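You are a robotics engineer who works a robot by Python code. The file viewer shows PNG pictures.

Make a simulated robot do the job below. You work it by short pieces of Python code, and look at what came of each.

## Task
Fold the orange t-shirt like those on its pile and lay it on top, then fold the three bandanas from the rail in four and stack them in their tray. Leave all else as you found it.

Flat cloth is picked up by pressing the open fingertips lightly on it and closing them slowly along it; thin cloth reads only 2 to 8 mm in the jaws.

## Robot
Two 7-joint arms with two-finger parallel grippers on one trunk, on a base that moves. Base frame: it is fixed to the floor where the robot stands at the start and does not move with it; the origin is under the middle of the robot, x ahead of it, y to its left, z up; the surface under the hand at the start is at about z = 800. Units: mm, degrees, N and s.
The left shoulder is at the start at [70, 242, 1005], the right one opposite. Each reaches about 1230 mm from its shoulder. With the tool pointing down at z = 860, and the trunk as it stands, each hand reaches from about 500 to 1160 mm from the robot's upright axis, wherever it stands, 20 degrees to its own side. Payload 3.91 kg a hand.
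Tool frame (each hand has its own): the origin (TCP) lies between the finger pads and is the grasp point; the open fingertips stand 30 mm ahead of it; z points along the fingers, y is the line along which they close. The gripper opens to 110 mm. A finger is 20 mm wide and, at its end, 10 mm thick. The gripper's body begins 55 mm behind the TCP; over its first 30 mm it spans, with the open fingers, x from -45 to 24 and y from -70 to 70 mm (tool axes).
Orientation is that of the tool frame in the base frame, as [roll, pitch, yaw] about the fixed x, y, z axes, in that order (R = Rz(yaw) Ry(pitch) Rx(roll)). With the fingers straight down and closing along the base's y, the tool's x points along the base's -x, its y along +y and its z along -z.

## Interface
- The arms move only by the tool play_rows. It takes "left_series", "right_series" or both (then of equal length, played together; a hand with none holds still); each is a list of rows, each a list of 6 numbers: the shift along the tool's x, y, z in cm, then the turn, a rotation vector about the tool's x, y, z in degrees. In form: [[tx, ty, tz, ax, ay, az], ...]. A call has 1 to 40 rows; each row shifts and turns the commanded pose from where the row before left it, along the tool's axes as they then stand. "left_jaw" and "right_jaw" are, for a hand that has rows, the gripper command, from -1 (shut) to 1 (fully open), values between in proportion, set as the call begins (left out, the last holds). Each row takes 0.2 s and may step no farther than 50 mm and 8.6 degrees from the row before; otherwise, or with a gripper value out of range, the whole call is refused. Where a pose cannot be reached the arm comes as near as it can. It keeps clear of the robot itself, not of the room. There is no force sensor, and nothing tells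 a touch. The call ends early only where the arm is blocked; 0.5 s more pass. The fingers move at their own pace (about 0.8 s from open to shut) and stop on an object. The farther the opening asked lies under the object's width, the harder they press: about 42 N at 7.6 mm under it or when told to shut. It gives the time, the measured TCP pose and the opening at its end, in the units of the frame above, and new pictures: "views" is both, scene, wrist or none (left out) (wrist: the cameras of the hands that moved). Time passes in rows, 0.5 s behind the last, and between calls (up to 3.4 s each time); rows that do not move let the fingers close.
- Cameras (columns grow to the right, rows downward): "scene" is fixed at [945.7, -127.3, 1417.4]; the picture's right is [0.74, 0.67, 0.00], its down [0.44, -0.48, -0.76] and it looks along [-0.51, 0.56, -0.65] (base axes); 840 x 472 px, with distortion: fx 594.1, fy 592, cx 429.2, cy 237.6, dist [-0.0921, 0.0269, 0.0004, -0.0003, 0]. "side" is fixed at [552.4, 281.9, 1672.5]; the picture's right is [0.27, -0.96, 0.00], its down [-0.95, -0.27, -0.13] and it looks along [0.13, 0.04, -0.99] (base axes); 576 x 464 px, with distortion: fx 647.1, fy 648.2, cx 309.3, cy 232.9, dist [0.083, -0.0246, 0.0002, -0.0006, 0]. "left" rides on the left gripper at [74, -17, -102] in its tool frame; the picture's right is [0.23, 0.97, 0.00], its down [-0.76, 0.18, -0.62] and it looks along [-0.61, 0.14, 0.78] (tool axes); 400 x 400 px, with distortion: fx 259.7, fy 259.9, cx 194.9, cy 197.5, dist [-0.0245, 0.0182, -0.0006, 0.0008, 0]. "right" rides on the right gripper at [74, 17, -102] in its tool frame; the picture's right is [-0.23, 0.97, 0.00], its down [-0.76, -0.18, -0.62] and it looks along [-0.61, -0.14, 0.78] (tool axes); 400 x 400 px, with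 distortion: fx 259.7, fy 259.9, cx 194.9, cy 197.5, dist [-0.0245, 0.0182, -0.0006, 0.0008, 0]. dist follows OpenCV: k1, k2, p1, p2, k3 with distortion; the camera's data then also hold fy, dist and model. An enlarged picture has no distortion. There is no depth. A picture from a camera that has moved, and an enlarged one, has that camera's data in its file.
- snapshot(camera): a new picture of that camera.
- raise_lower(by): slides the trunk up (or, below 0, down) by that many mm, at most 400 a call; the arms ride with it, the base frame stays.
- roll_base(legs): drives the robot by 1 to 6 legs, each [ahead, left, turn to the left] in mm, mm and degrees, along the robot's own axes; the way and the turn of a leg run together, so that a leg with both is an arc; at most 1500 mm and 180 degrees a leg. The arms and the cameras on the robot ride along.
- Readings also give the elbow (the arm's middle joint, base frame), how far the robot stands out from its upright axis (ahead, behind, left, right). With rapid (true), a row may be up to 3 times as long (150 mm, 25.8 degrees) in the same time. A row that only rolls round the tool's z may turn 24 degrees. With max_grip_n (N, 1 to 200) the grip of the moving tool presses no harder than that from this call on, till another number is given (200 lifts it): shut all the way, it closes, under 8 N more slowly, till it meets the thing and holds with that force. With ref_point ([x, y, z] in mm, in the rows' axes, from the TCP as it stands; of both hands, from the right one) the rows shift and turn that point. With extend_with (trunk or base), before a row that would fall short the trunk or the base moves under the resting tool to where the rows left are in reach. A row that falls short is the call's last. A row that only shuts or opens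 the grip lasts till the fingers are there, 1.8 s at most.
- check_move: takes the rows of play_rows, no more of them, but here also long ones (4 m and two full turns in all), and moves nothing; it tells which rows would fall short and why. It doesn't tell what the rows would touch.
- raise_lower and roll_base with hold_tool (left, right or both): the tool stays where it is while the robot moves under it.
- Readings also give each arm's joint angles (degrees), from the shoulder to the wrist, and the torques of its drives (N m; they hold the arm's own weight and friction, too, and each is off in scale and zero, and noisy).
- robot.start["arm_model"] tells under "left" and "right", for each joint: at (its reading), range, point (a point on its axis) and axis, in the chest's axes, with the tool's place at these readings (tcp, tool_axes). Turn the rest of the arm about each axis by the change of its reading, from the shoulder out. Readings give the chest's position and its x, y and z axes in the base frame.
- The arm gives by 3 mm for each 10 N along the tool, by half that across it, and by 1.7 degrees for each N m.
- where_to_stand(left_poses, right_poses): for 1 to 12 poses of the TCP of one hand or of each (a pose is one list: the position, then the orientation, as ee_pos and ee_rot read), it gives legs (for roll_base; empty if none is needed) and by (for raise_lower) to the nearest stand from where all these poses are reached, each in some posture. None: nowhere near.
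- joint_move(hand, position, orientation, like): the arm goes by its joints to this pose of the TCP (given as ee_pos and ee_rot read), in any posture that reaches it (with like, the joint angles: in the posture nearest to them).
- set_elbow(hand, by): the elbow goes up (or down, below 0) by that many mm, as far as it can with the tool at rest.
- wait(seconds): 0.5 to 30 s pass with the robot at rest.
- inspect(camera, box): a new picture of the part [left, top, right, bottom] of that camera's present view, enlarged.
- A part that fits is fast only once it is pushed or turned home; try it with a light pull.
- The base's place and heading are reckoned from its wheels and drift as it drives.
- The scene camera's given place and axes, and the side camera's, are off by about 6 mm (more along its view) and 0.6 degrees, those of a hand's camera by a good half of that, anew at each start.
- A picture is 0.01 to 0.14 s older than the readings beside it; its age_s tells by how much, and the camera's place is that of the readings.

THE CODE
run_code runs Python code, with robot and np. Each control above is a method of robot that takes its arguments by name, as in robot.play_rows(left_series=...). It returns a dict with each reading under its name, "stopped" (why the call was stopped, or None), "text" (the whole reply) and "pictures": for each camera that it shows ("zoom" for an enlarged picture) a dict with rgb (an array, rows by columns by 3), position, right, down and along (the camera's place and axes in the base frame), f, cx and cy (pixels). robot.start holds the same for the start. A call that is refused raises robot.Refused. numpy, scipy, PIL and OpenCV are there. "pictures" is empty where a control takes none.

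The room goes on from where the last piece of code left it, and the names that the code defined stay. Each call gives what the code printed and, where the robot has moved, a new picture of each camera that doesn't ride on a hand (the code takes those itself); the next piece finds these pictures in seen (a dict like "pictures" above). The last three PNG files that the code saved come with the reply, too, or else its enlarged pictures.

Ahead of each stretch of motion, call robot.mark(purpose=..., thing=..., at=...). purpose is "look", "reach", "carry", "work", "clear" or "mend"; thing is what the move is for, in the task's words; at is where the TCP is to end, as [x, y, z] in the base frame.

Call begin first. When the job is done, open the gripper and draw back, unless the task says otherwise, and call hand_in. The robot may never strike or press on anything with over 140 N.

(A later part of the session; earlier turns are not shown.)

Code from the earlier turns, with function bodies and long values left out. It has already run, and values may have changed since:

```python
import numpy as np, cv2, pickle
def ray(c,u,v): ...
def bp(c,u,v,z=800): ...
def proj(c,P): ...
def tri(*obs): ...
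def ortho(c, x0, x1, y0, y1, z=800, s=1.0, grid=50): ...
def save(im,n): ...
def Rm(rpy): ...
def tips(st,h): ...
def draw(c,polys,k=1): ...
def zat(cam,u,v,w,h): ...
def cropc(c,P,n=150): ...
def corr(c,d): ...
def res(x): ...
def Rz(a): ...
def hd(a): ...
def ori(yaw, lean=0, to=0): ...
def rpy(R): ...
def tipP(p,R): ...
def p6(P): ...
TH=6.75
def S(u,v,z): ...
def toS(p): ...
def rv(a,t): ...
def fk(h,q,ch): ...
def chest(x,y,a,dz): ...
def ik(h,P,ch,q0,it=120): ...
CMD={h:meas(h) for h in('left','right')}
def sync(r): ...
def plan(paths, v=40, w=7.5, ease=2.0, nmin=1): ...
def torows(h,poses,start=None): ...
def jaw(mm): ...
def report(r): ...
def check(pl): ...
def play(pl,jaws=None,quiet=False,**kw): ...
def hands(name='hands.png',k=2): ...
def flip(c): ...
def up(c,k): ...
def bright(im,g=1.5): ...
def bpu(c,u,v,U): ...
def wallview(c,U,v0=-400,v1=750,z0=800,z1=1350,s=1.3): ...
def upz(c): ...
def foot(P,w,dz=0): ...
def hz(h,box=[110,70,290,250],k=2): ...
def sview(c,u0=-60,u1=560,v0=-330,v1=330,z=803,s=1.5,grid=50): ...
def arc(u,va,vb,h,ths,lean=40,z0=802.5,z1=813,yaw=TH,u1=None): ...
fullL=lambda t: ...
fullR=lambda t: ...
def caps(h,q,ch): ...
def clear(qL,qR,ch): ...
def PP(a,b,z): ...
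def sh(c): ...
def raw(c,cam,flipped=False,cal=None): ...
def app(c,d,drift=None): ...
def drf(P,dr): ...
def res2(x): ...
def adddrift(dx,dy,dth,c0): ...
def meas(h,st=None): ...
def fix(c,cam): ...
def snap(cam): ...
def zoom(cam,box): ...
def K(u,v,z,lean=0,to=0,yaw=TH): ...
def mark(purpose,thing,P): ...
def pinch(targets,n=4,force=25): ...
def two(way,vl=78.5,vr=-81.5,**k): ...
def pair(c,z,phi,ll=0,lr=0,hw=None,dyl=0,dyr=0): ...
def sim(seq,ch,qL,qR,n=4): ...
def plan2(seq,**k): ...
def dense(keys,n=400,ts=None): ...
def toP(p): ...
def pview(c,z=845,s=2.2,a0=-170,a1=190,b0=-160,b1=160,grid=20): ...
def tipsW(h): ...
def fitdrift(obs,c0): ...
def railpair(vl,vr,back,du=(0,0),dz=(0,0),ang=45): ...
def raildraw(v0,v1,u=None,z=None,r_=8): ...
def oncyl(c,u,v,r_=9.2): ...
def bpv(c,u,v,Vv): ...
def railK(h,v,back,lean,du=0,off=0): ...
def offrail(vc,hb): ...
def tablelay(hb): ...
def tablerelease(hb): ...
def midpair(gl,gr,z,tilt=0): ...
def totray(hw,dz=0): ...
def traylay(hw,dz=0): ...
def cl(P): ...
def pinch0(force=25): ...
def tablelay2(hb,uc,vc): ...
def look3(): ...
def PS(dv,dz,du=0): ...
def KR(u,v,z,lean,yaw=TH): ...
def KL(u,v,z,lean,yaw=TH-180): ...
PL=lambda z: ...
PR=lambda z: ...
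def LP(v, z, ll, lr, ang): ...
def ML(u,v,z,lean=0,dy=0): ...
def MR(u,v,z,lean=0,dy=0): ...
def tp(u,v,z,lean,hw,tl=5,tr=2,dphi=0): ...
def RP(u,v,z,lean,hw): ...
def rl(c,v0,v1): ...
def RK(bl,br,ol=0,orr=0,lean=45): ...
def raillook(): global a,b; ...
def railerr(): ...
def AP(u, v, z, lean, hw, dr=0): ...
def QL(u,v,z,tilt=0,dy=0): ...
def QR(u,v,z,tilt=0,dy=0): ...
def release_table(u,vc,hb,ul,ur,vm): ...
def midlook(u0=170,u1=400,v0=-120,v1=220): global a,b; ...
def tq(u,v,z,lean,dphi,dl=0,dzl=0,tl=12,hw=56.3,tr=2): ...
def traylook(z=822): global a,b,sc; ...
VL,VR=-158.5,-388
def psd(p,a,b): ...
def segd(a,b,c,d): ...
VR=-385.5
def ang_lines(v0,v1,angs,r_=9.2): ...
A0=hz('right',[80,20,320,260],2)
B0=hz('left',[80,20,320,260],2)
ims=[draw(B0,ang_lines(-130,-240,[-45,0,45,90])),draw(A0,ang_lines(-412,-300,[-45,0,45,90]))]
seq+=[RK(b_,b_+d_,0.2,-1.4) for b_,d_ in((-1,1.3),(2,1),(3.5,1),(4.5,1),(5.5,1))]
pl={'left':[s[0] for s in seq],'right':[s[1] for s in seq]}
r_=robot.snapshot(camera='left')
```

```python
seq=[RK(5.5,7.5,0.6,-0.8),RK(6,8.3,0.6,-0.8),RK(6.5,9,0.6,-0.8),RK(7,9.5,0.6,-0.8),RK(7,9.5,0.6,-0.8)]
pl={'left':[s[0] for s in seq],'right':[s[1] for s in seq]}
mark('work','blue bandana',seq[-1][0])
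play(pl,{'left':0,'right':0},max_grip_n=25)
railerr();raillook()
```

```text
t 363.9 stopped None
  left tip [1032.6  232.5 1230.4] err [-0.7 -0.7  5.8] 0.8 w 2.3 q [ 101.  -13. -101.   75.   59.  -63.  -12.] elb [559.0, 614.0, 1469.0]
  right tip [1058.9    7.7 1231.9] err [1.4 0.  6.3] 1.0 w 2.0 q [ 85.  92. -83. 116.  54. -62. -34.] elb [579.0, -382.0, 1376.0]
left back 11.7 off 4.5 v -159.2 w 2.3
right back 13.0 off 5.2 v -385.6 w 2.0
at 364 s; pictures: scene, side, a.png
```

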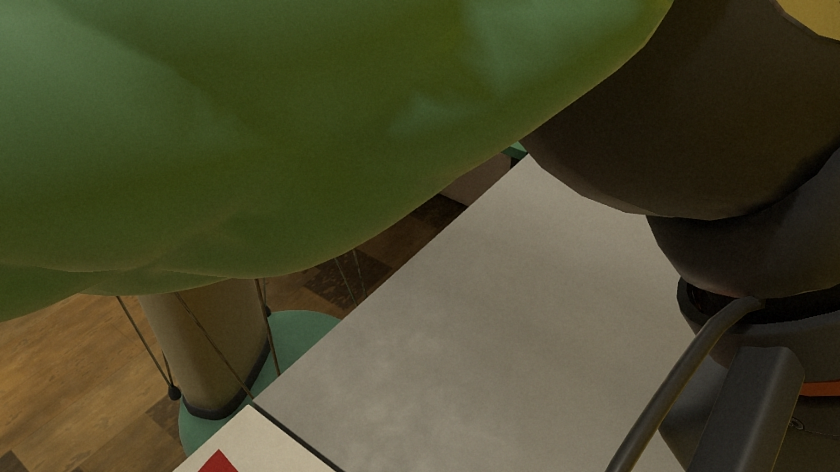

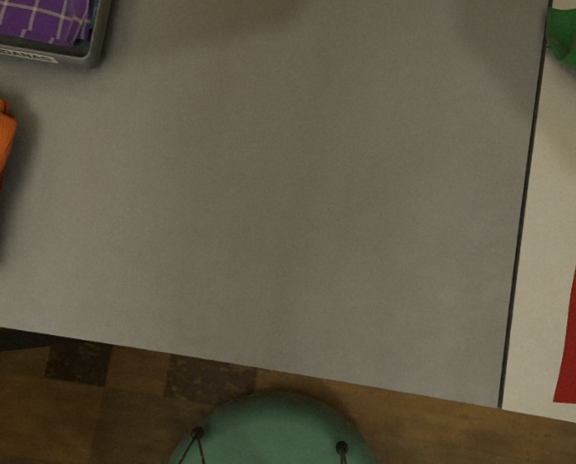

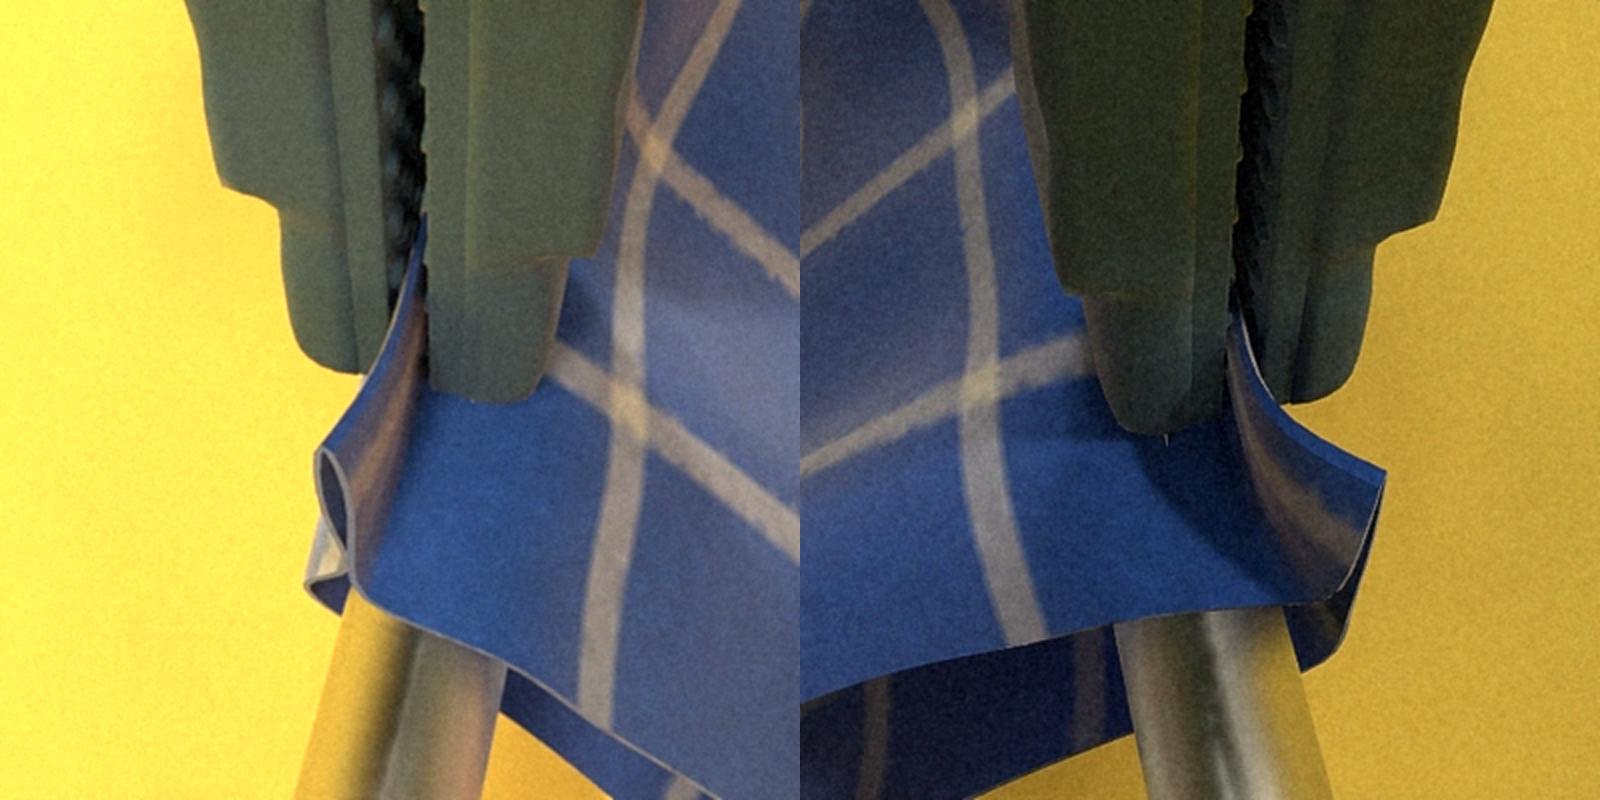

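```python
vc=(VL+VR)/2;hb0=(VL-VR)/2
seq=[AP(497,vc,1250,45,hb0),AP(440,vc+8,1268,42,hb0+.5),AP(376,vc+50,1235,35,hb0+2),AP(367,-70,1090,25,hb0+5),AP(380,36,990,22,119),AP(385,49,950,22,119.5)]
pl=plan2(seq,v=32,w=7)
c=check(pl)
if 'every row' in c['text']:
    mark('carry','blue bandana',seq[-1][0])
    play(pl)
hands()
sc=zoom('scene',[500,120,840,460]);save(bright(up(sc,1)['rgb'],1.6),'c.png')
```

```text
21 rows: every row is in reach
t 369.4 stopped None
  left tip [862.4 542.2 949.7] err [-0.7 -0.4 -0.3] 0.2 w 2.0 q [  89.   16. -111.   95.   64.  -58.  -24.] elb [433.0, 863.0, 1348.0]
  right tip [892.5 306.3 949.6] err [ 1.3  1.  -0.4] 0.2 w 2.0 q [ 73.  62. -94. 118.  50. -74.  -3.] elb [757.0, -179.0, 1285.0]
at 370 s; pictures: scene, side, hands.png, c.png
```

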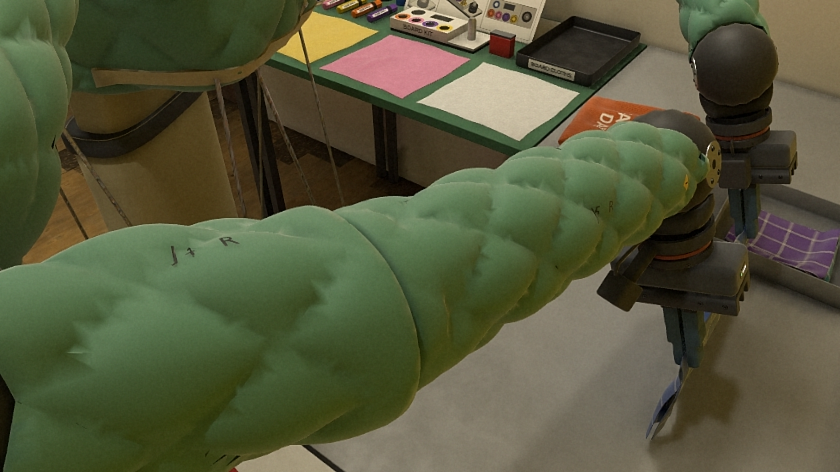

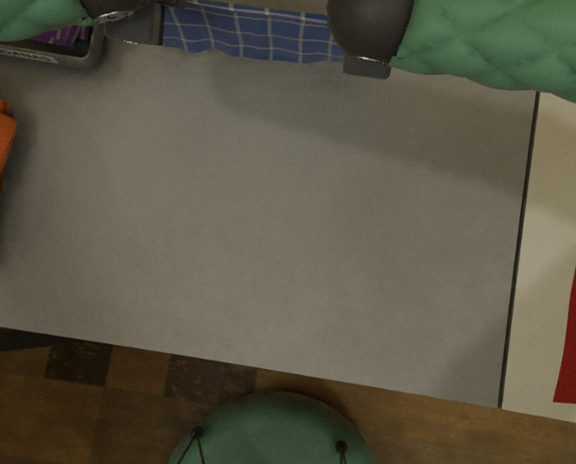

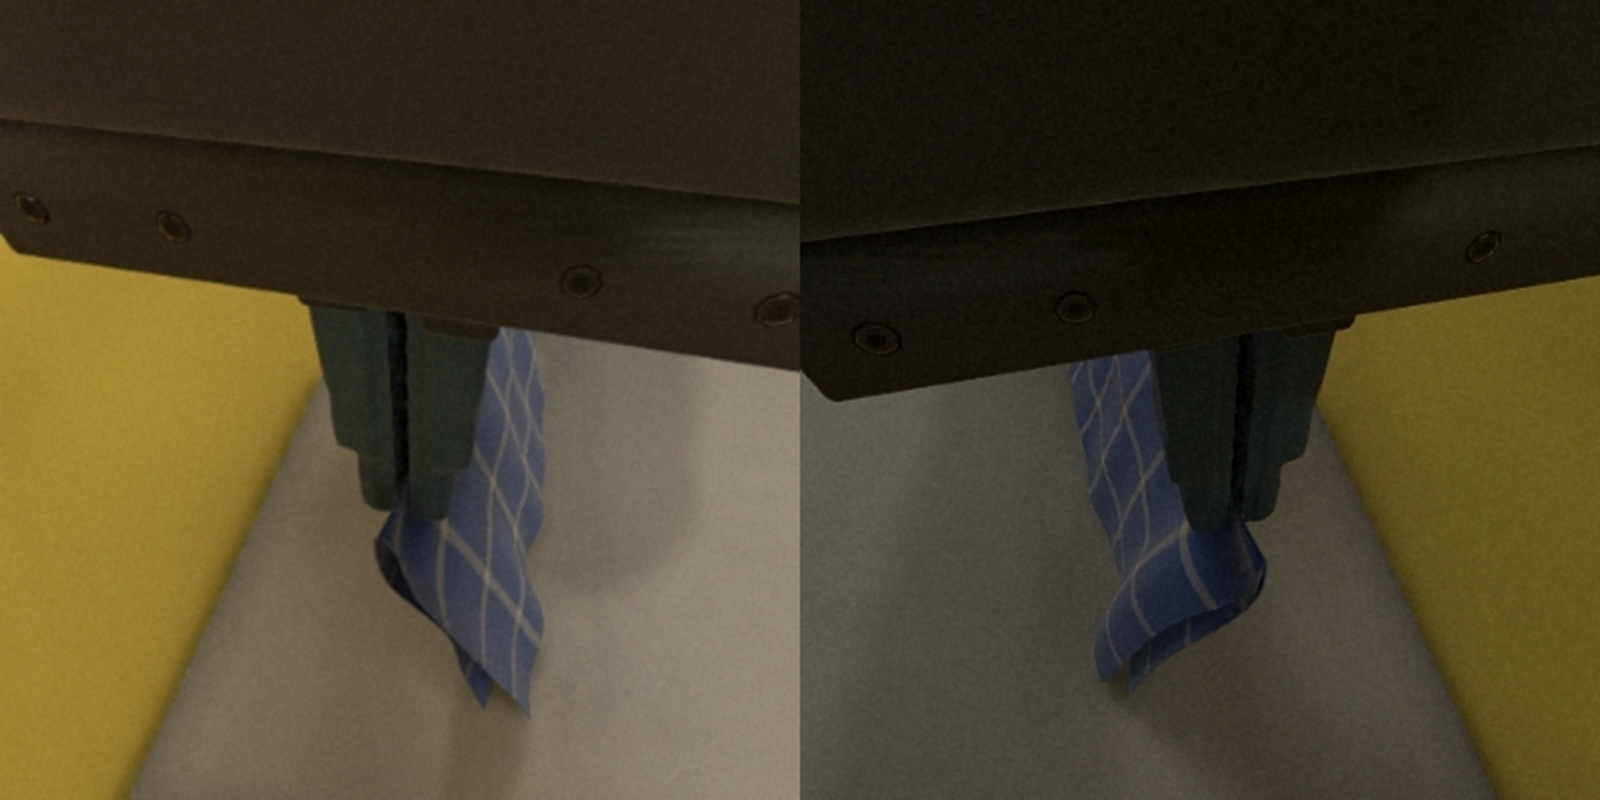

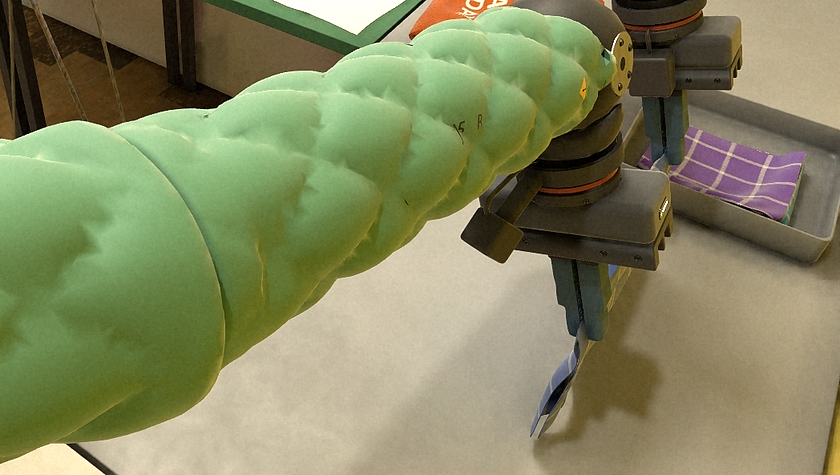

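```python
sd=zoom('side',[150,0,350,80]);save(bright(up(sd,2)['rgb'],1.8),'a.png');print(sd['rgb'].shape)
save(bright(sview(sd,355,400,-60,160,962,6,10),1.8),'b.png')
a=hz('right',[100,20,300,220],2);b=hz('left',[100,20,300,220],2)
save(bright(np.hstack([b['rgb'],a['rgb']]),1.9),'c.png')
for h in CMD:
    p,R=meas(h);print(h,toS(p+30*R[:,2]).round(1))
```

```text
(461, 576, 3)
left [384.3 168.3 949.7]
right [386.4 -69.5 949.6]
at 370 s; pictures: a.png, b.png, c.png
```

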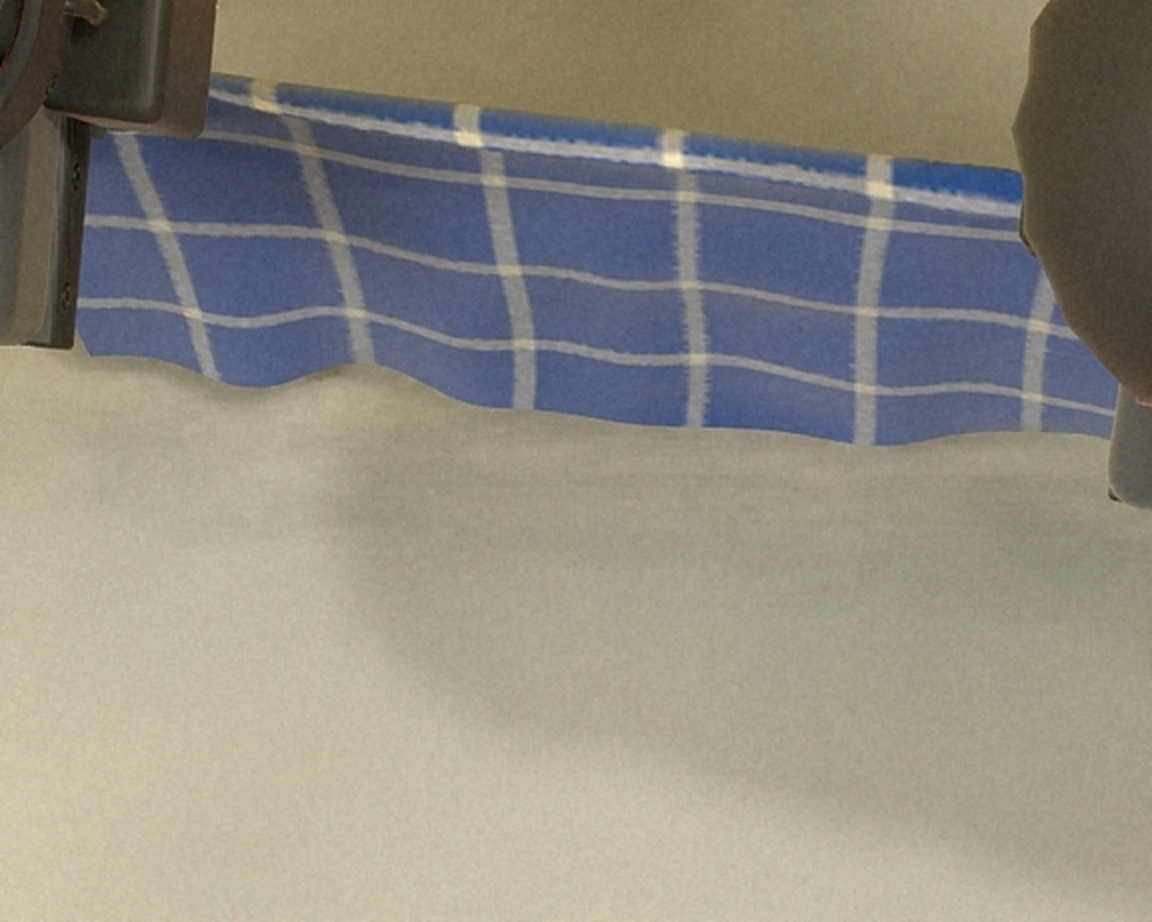

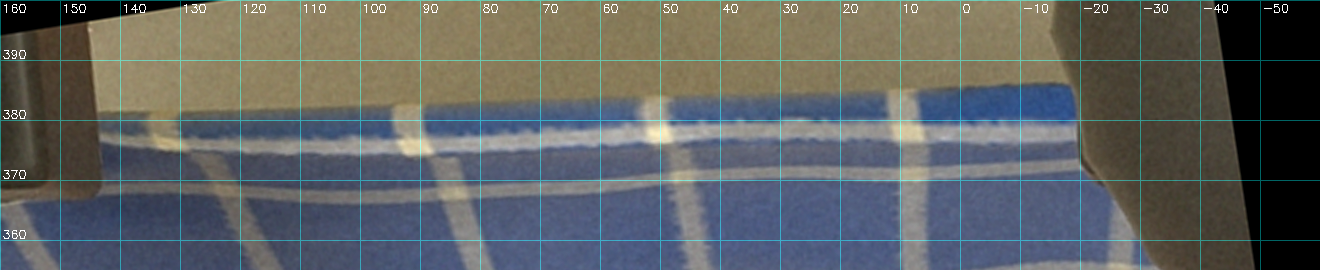

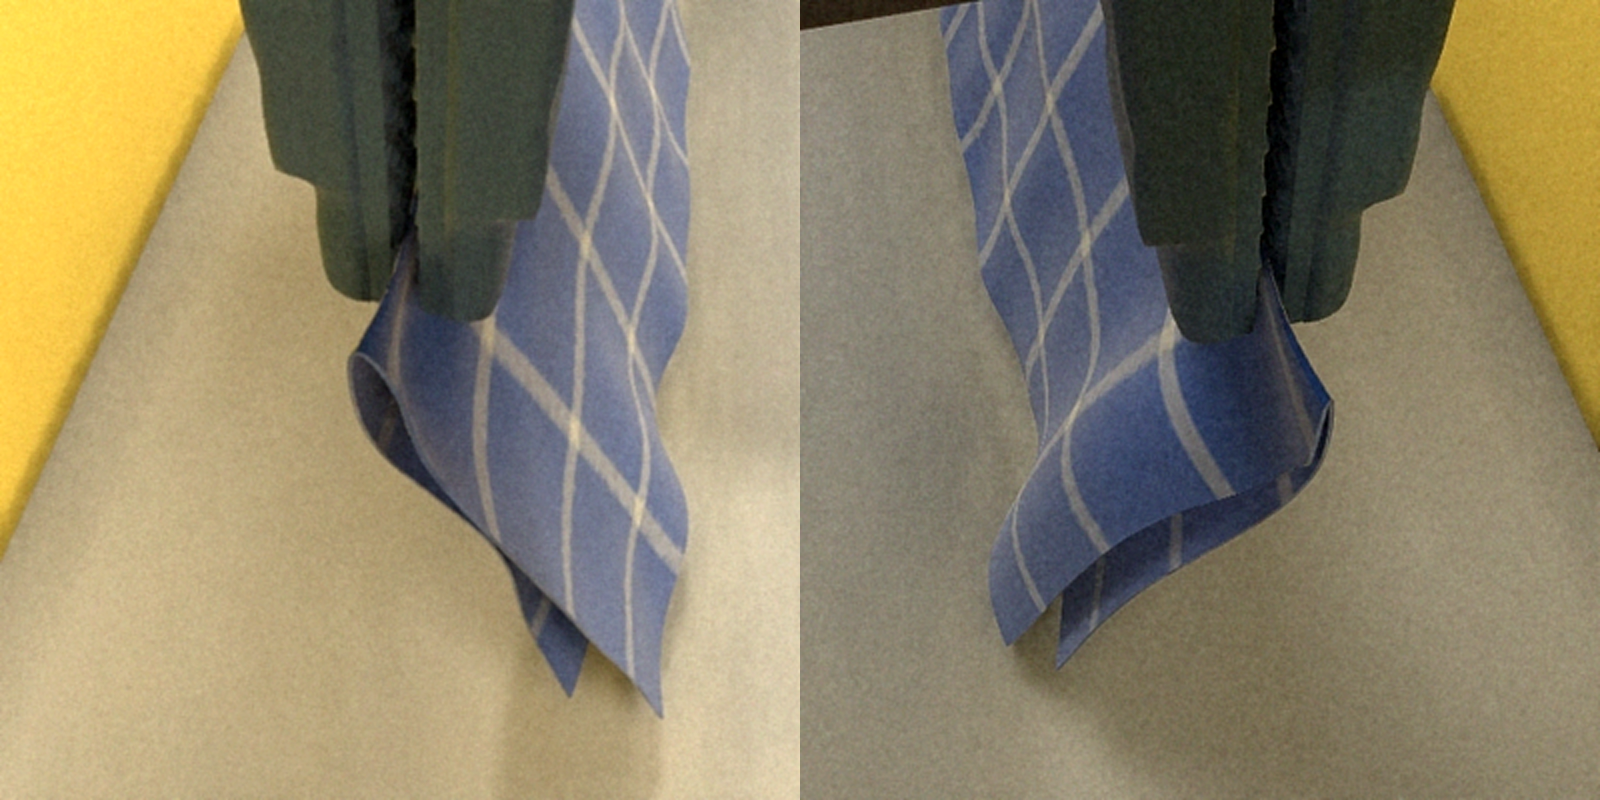

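```python
def onu(c,x,y,u):
    o,d=ray(c,x,y);oS=toS(o);dS=np.array([d@hd(TH),d@hd(TH+90),d[2]]);return (oS+dS*(u-oS[0])/dS[0]).round(1)
def onz(c,x,y,z): return toS(bp(c,x,y,z)).round(1)
for z in (918,923,928): print('L',onz(b,490,335,z),'R',onz(a,368,340,z))
print('L 2nd row',onz(b,574,432,884),onz(b,587,243,884),onz(b,614,95,884))
print('R 2nd row',onz(a,270,418,884),onz(a,287,240,884),onz(a,250,95,884))
print('L 3rd row',onz(b,638,510,845),onz(b,632,345,845),onz(b,652,205,845))
print('corners',onz(b,660,715,816),onz(b,570,695,826),onz(a,207,645,816),onz(a,259,668,826))
print('crease ends',onz(b,358,352,962),onz(a,532,402,962))
sc=zoom('scene',[640,220,780,450]);save(bright(up(sc,2)['rgb'],1.8),'c.png')
```

```text
L [384.9 164.9 918. ] R [386.6 -63.1 918. ]
L [382.7 167.5 923. ] R [384.2 -65.6 923. ]
L [380.5 170.  928. ] R [381.9 -68.2 928. ]
L 2nd row [379.7 166.4 884. ] [382.3 125.4 884. ] [380.9  84.9 884. ]
R 2nd row [379.4 -60.7 884. ] [388.9 -21.5 884. ] [386.2  18.9 884. ]
L 3rd row [376.6 166.1 845. ] [381.5 128.5 845. ] [380.1  89.2 845. ]
corners [375.6 197.8 816. ] [392.2 198.8 826. ] [380.8 -82.2 816. ] [388.7 -90.4 826. ]
crease ends [381.9 190.5 962. ] [385.1 -94.5 962. ]
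at 370 s; pictures: c.png
```

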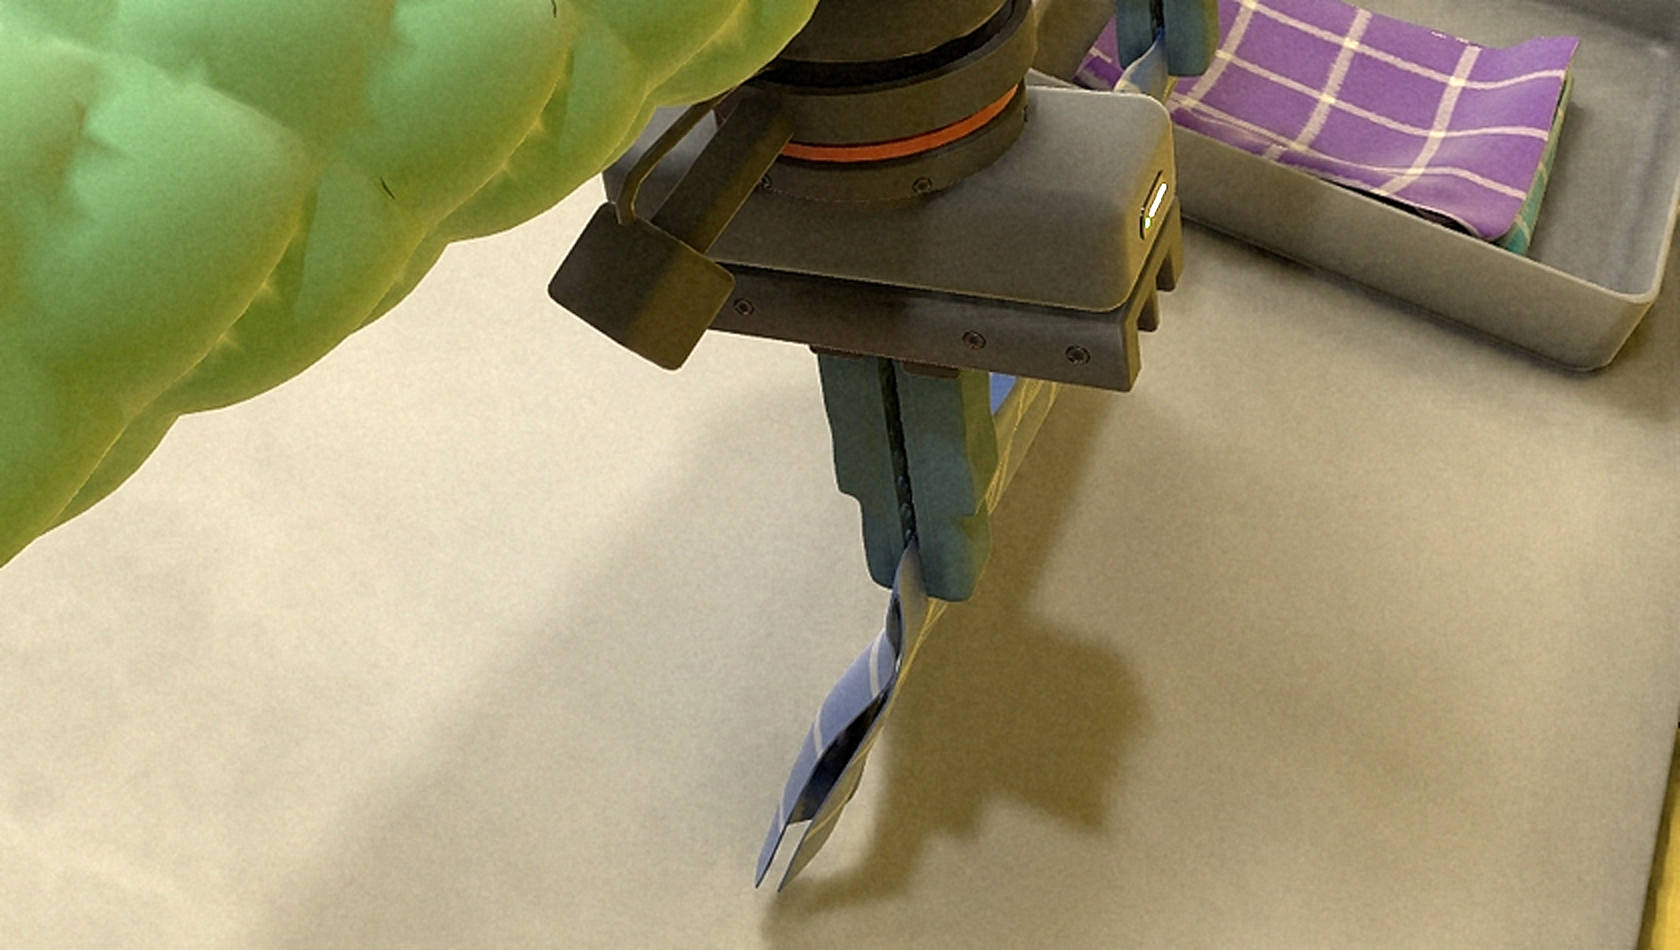

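```python
hb=121
seq=[AP(385,49,936,22,120.5),AP(380,49,921,25,hb),AP(345,49,908,30,hb),AP(300,49,873,35,hb),AP(258,49,833,40,hb),AP(236,49,818,40,hb)]
pl=plan2(seq,v=22,w=7)
c=check(pl)
if 'every row' in c['text']:
    mark('work','blue bandana',seq[-1][0])
    play(pl)
a=hz('right',[0,0,400,330],2);b=hz('left',[0,0,400,330],2)
save(bright(np.hstack([b['rgb'],a['rgb']]),1.8),'a.png')
sd=zoom('side',[110,0,410,240]);save(bright(sview(sd,190,420,-120,220,802,3,20),1.6),'c.png')
sc=zoom('scene',[480,220,760,472]);save(bright(up(sc,1)['rgb'],1.6),'b.png')
```

```text
12 rows: every row is in reach
t 372.4 stopped None
  left tip [714.4 525.7 817.4] err [-0.5 -0.7 -0.6] 0.3 w 2.0 q [  74.   25. -117.  111.   16.  -61.    5.] elb [350.0, 907.0, 1216.0]
  right tip [744.2 287.6 817.3] err [ 0.8  1.1 -0.8] 0.7 w 2.0 q [  56.   57. -104.  127.    8.  -82.   23.] elb [734.0, -166.0, 1186.0]
at 372 s; pictures: scene, side, a.png, c.png, b.png
```

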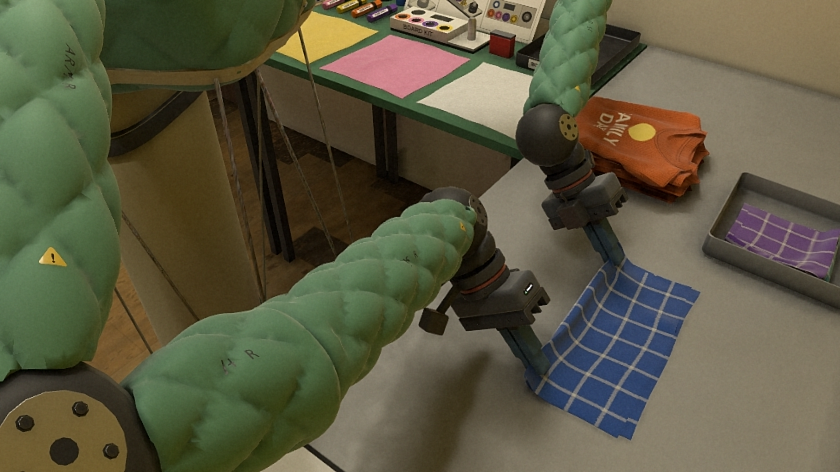

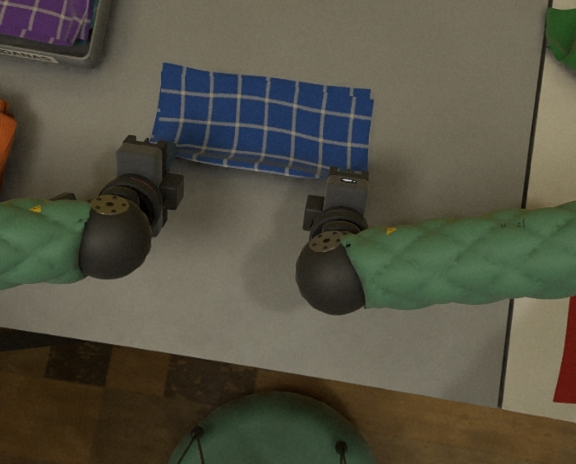

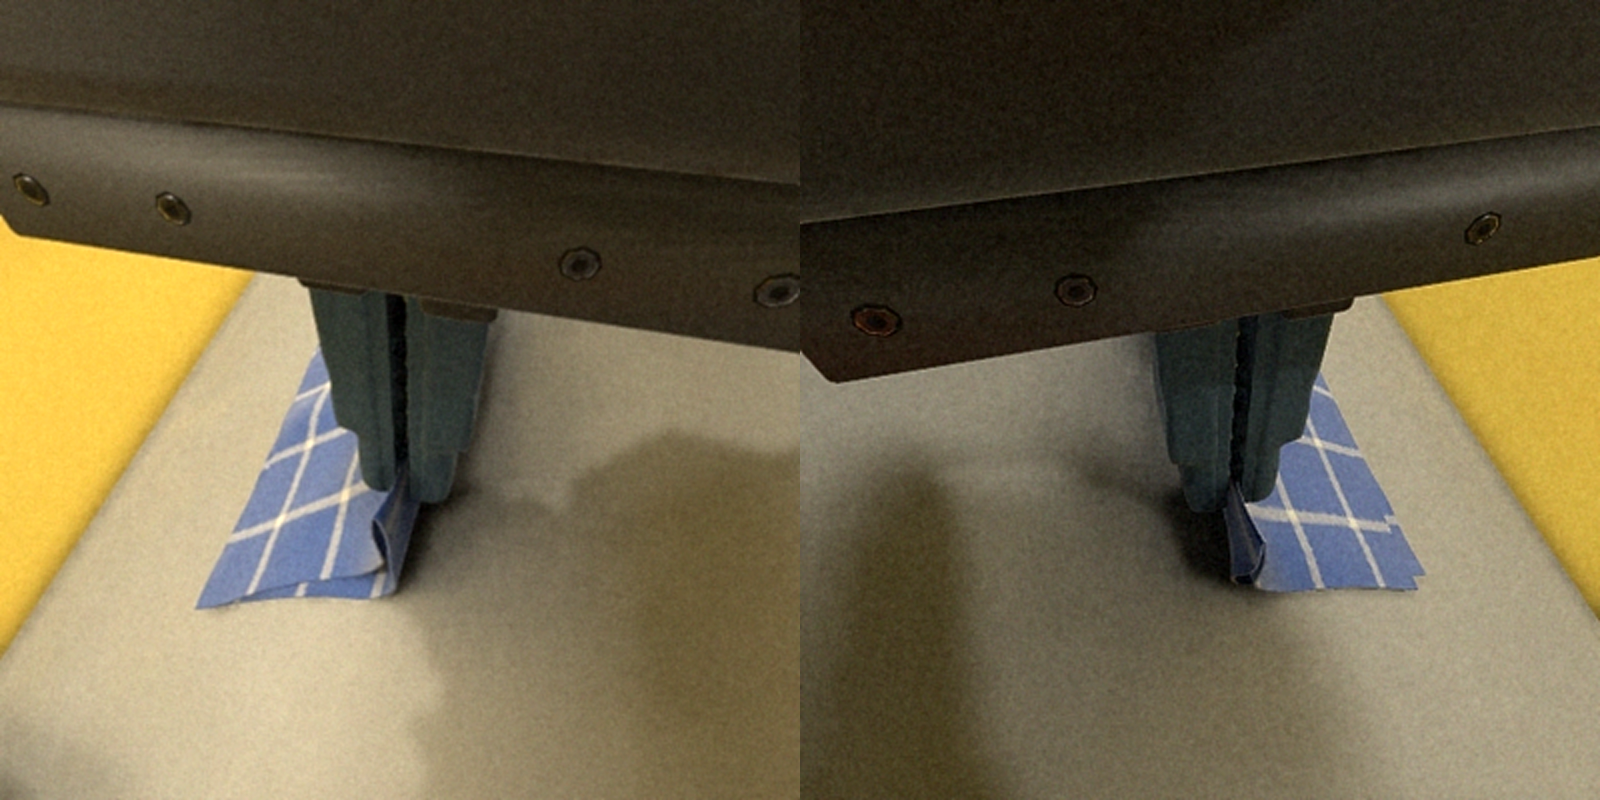

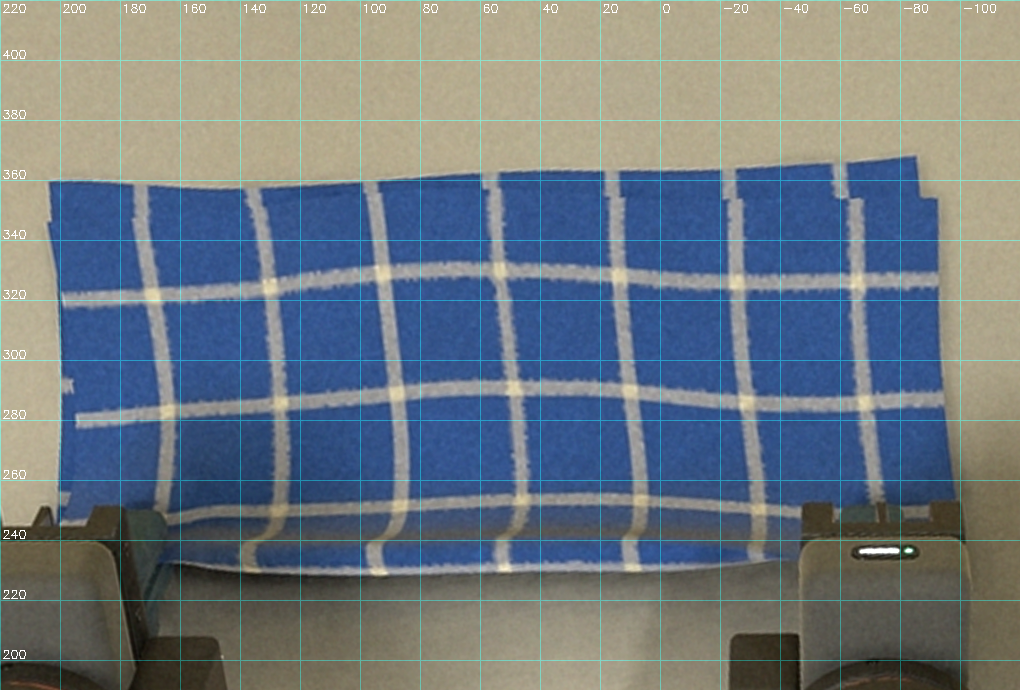

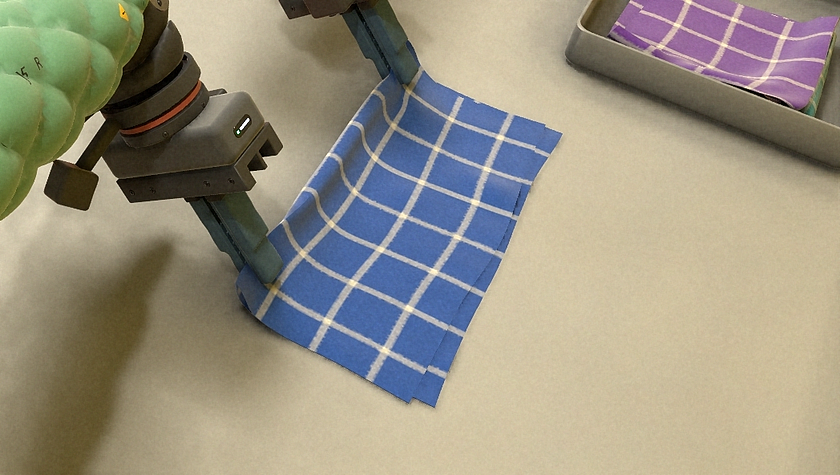

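```python
u,vc=236,49
seq=[AP(u-2,vc,822,40,hb,0),AP(u-28,vc,823,38,hb,0),tp(u-28,vc,860,24,hb,0,0,-6),tp(u+10,vc,880,8,hb-22,0,0,-40),tp(272,49,872,0,75,3,1,-78),(QL(340,50,840,8),QR(217,48,846,2))]
pl=plan2(seq,v=32,w=8.3)
P0=AP(u-1,vc,820,40,hb,0)
for h,i in (('left',0),('right',1)): pl[h]=[P0[i],P0[i]]+pl[h]
c=check(pl)
if 'every row' in c['text']:
    mark('clear','blue bandana',seq[-1][0])
    play(pl,{'left':22,'right':22},max_grip_n=40)
midlook()
```

```text
18 rows: every row is in reach
t 377.2 stopped None
  left tip [833.9 419.6 838.6] err [ 1.6 -0.  -1.4] 0.2 w 21.8 q [  84.   -1. -118.   75.   98.  -66. -129.] elb [524.0, 724.0, 1303.0]
  right tip [712.8 402.3 844.9] err [ 2.3 -0.8 -1.1] 0.4 w 21.8 q [ 51.  47. -80. 117.  56. -86.  92.] elb [744.0, -86.0, 1132.0]
at 377 s; pictures: scene, side, a.png, b.png, c.png
```

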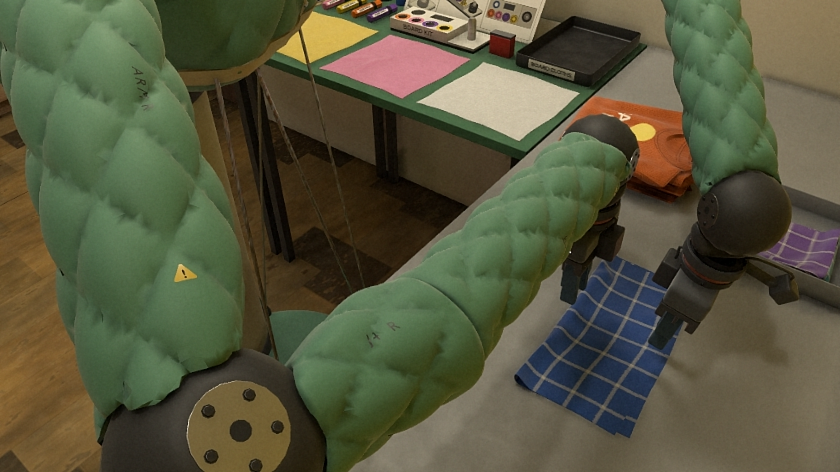

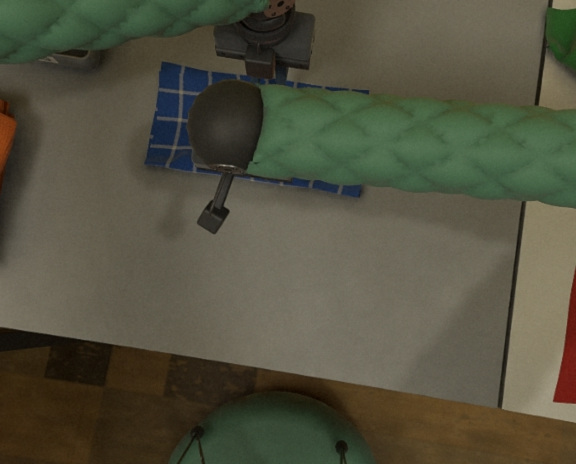

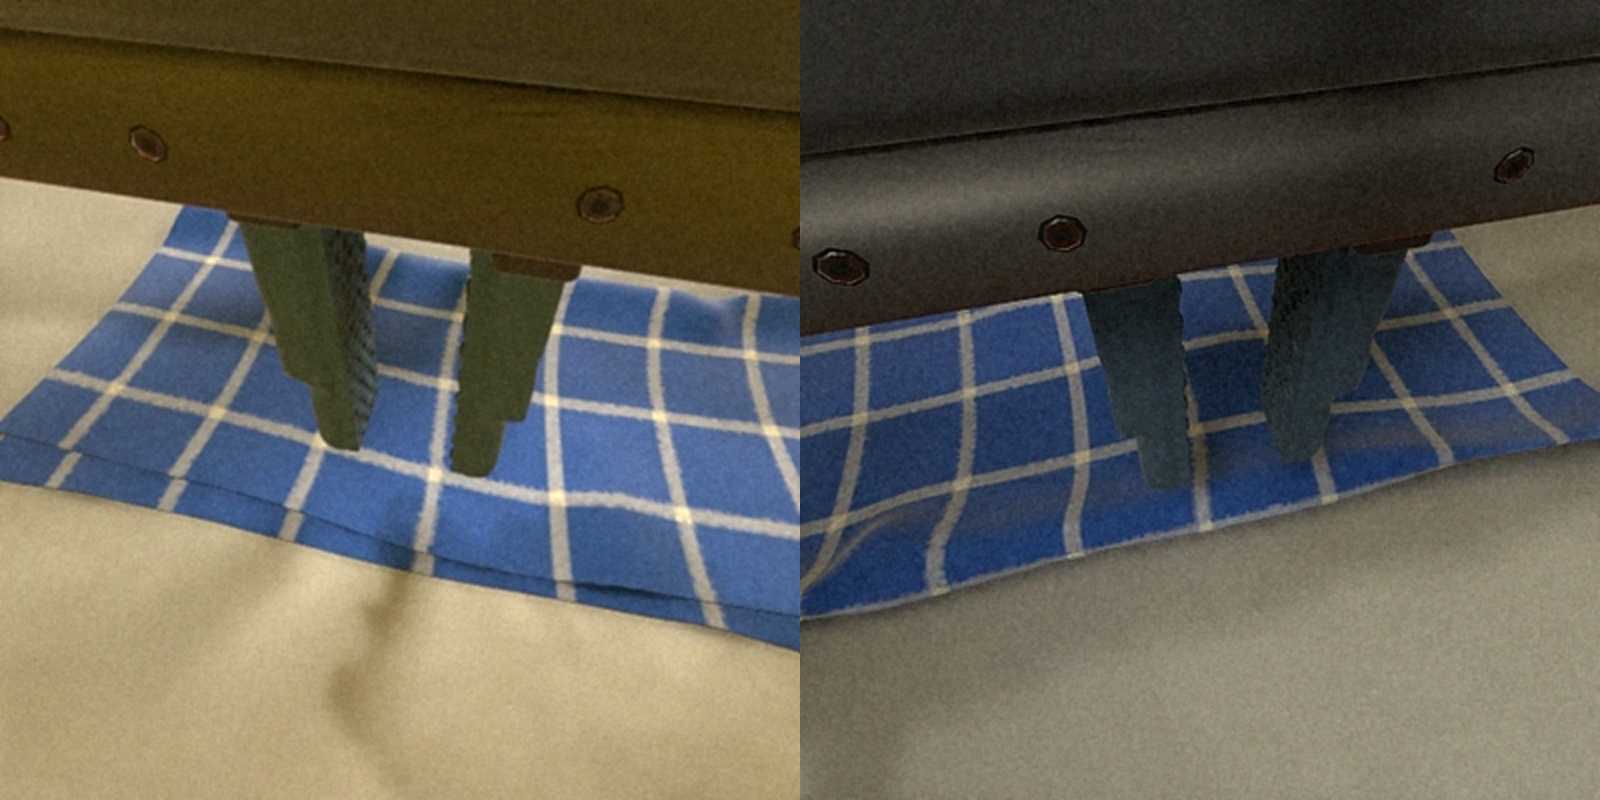

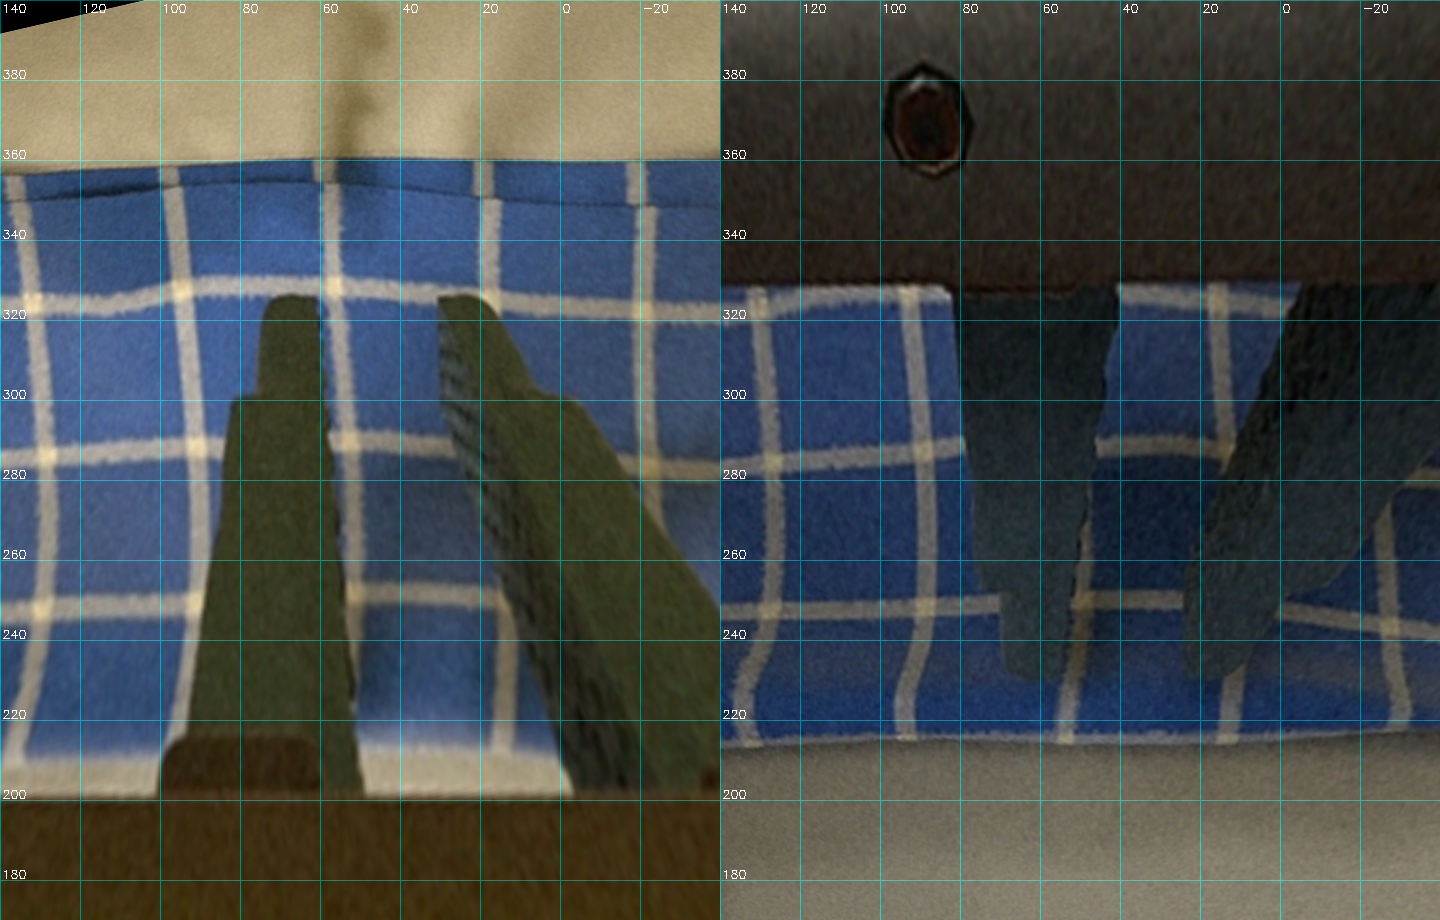

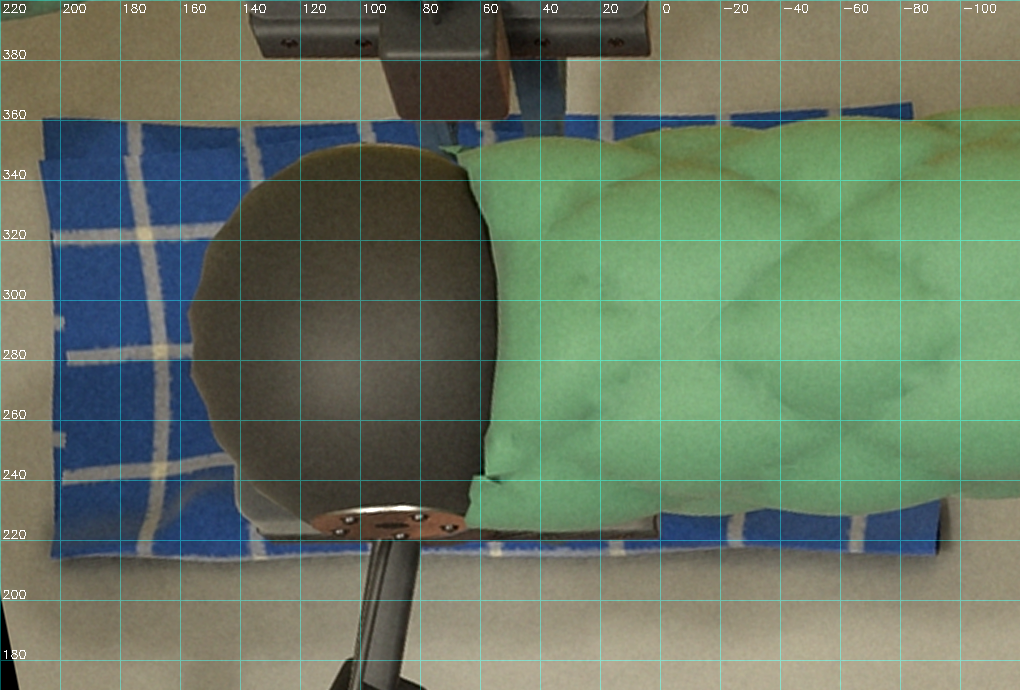

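```python
seq=[(QL(349,57,817,13),QR(232,51.5,820,2)),(QL(349,58.5,806,14),QR(235,52.5,806,2))]
pl=plan2(seq,v=14,w=5)
pl['left']+=[QL(349,58.5,802.8,14),QL(349,58.5,800.8,14)]
pl['right']+=[QR(235,52.5,803,2),QR(235,52.5,801,2)]
c=check(pl)
if 'every row' in c['text']:
    mark('reach','blue bandana',pl['left'][-1])
    play(pl,{'left':39,'right':34},max_grip_n=40)
b=hz('left',[110,70,290,230],2);a=hz('right',[110,70,290,230],2)
save(bright(np.hstack([b['rgb'],a['rgb']]),1.8),'a.png')
sc=zoom('scene',[610,290,710,390]);save(bright(up(sc,1)['rgb'],1.8),'c.png')
```

```text
8 rows: every row is in reach
t 379.1 stopped None
  left tip [841.7 428.7 803.2] err [ 1.3 -0.3  2.4] 0.3 w 39.0 q [  80.   -4. -118.   66.  103.  -70. -136.] elb [527.0, 701.0, 1266.0]
  right tip [730.2 408.9 801.9] err [ 2.3 -0.8  0.9] 0.4 w 33.9 q [ 50.  46. -81. 112.  54. -82.  89.] elb [740.0, -76.0, 1119.0]
at 379 s; pictures: scene, side, a.png, c.png
```

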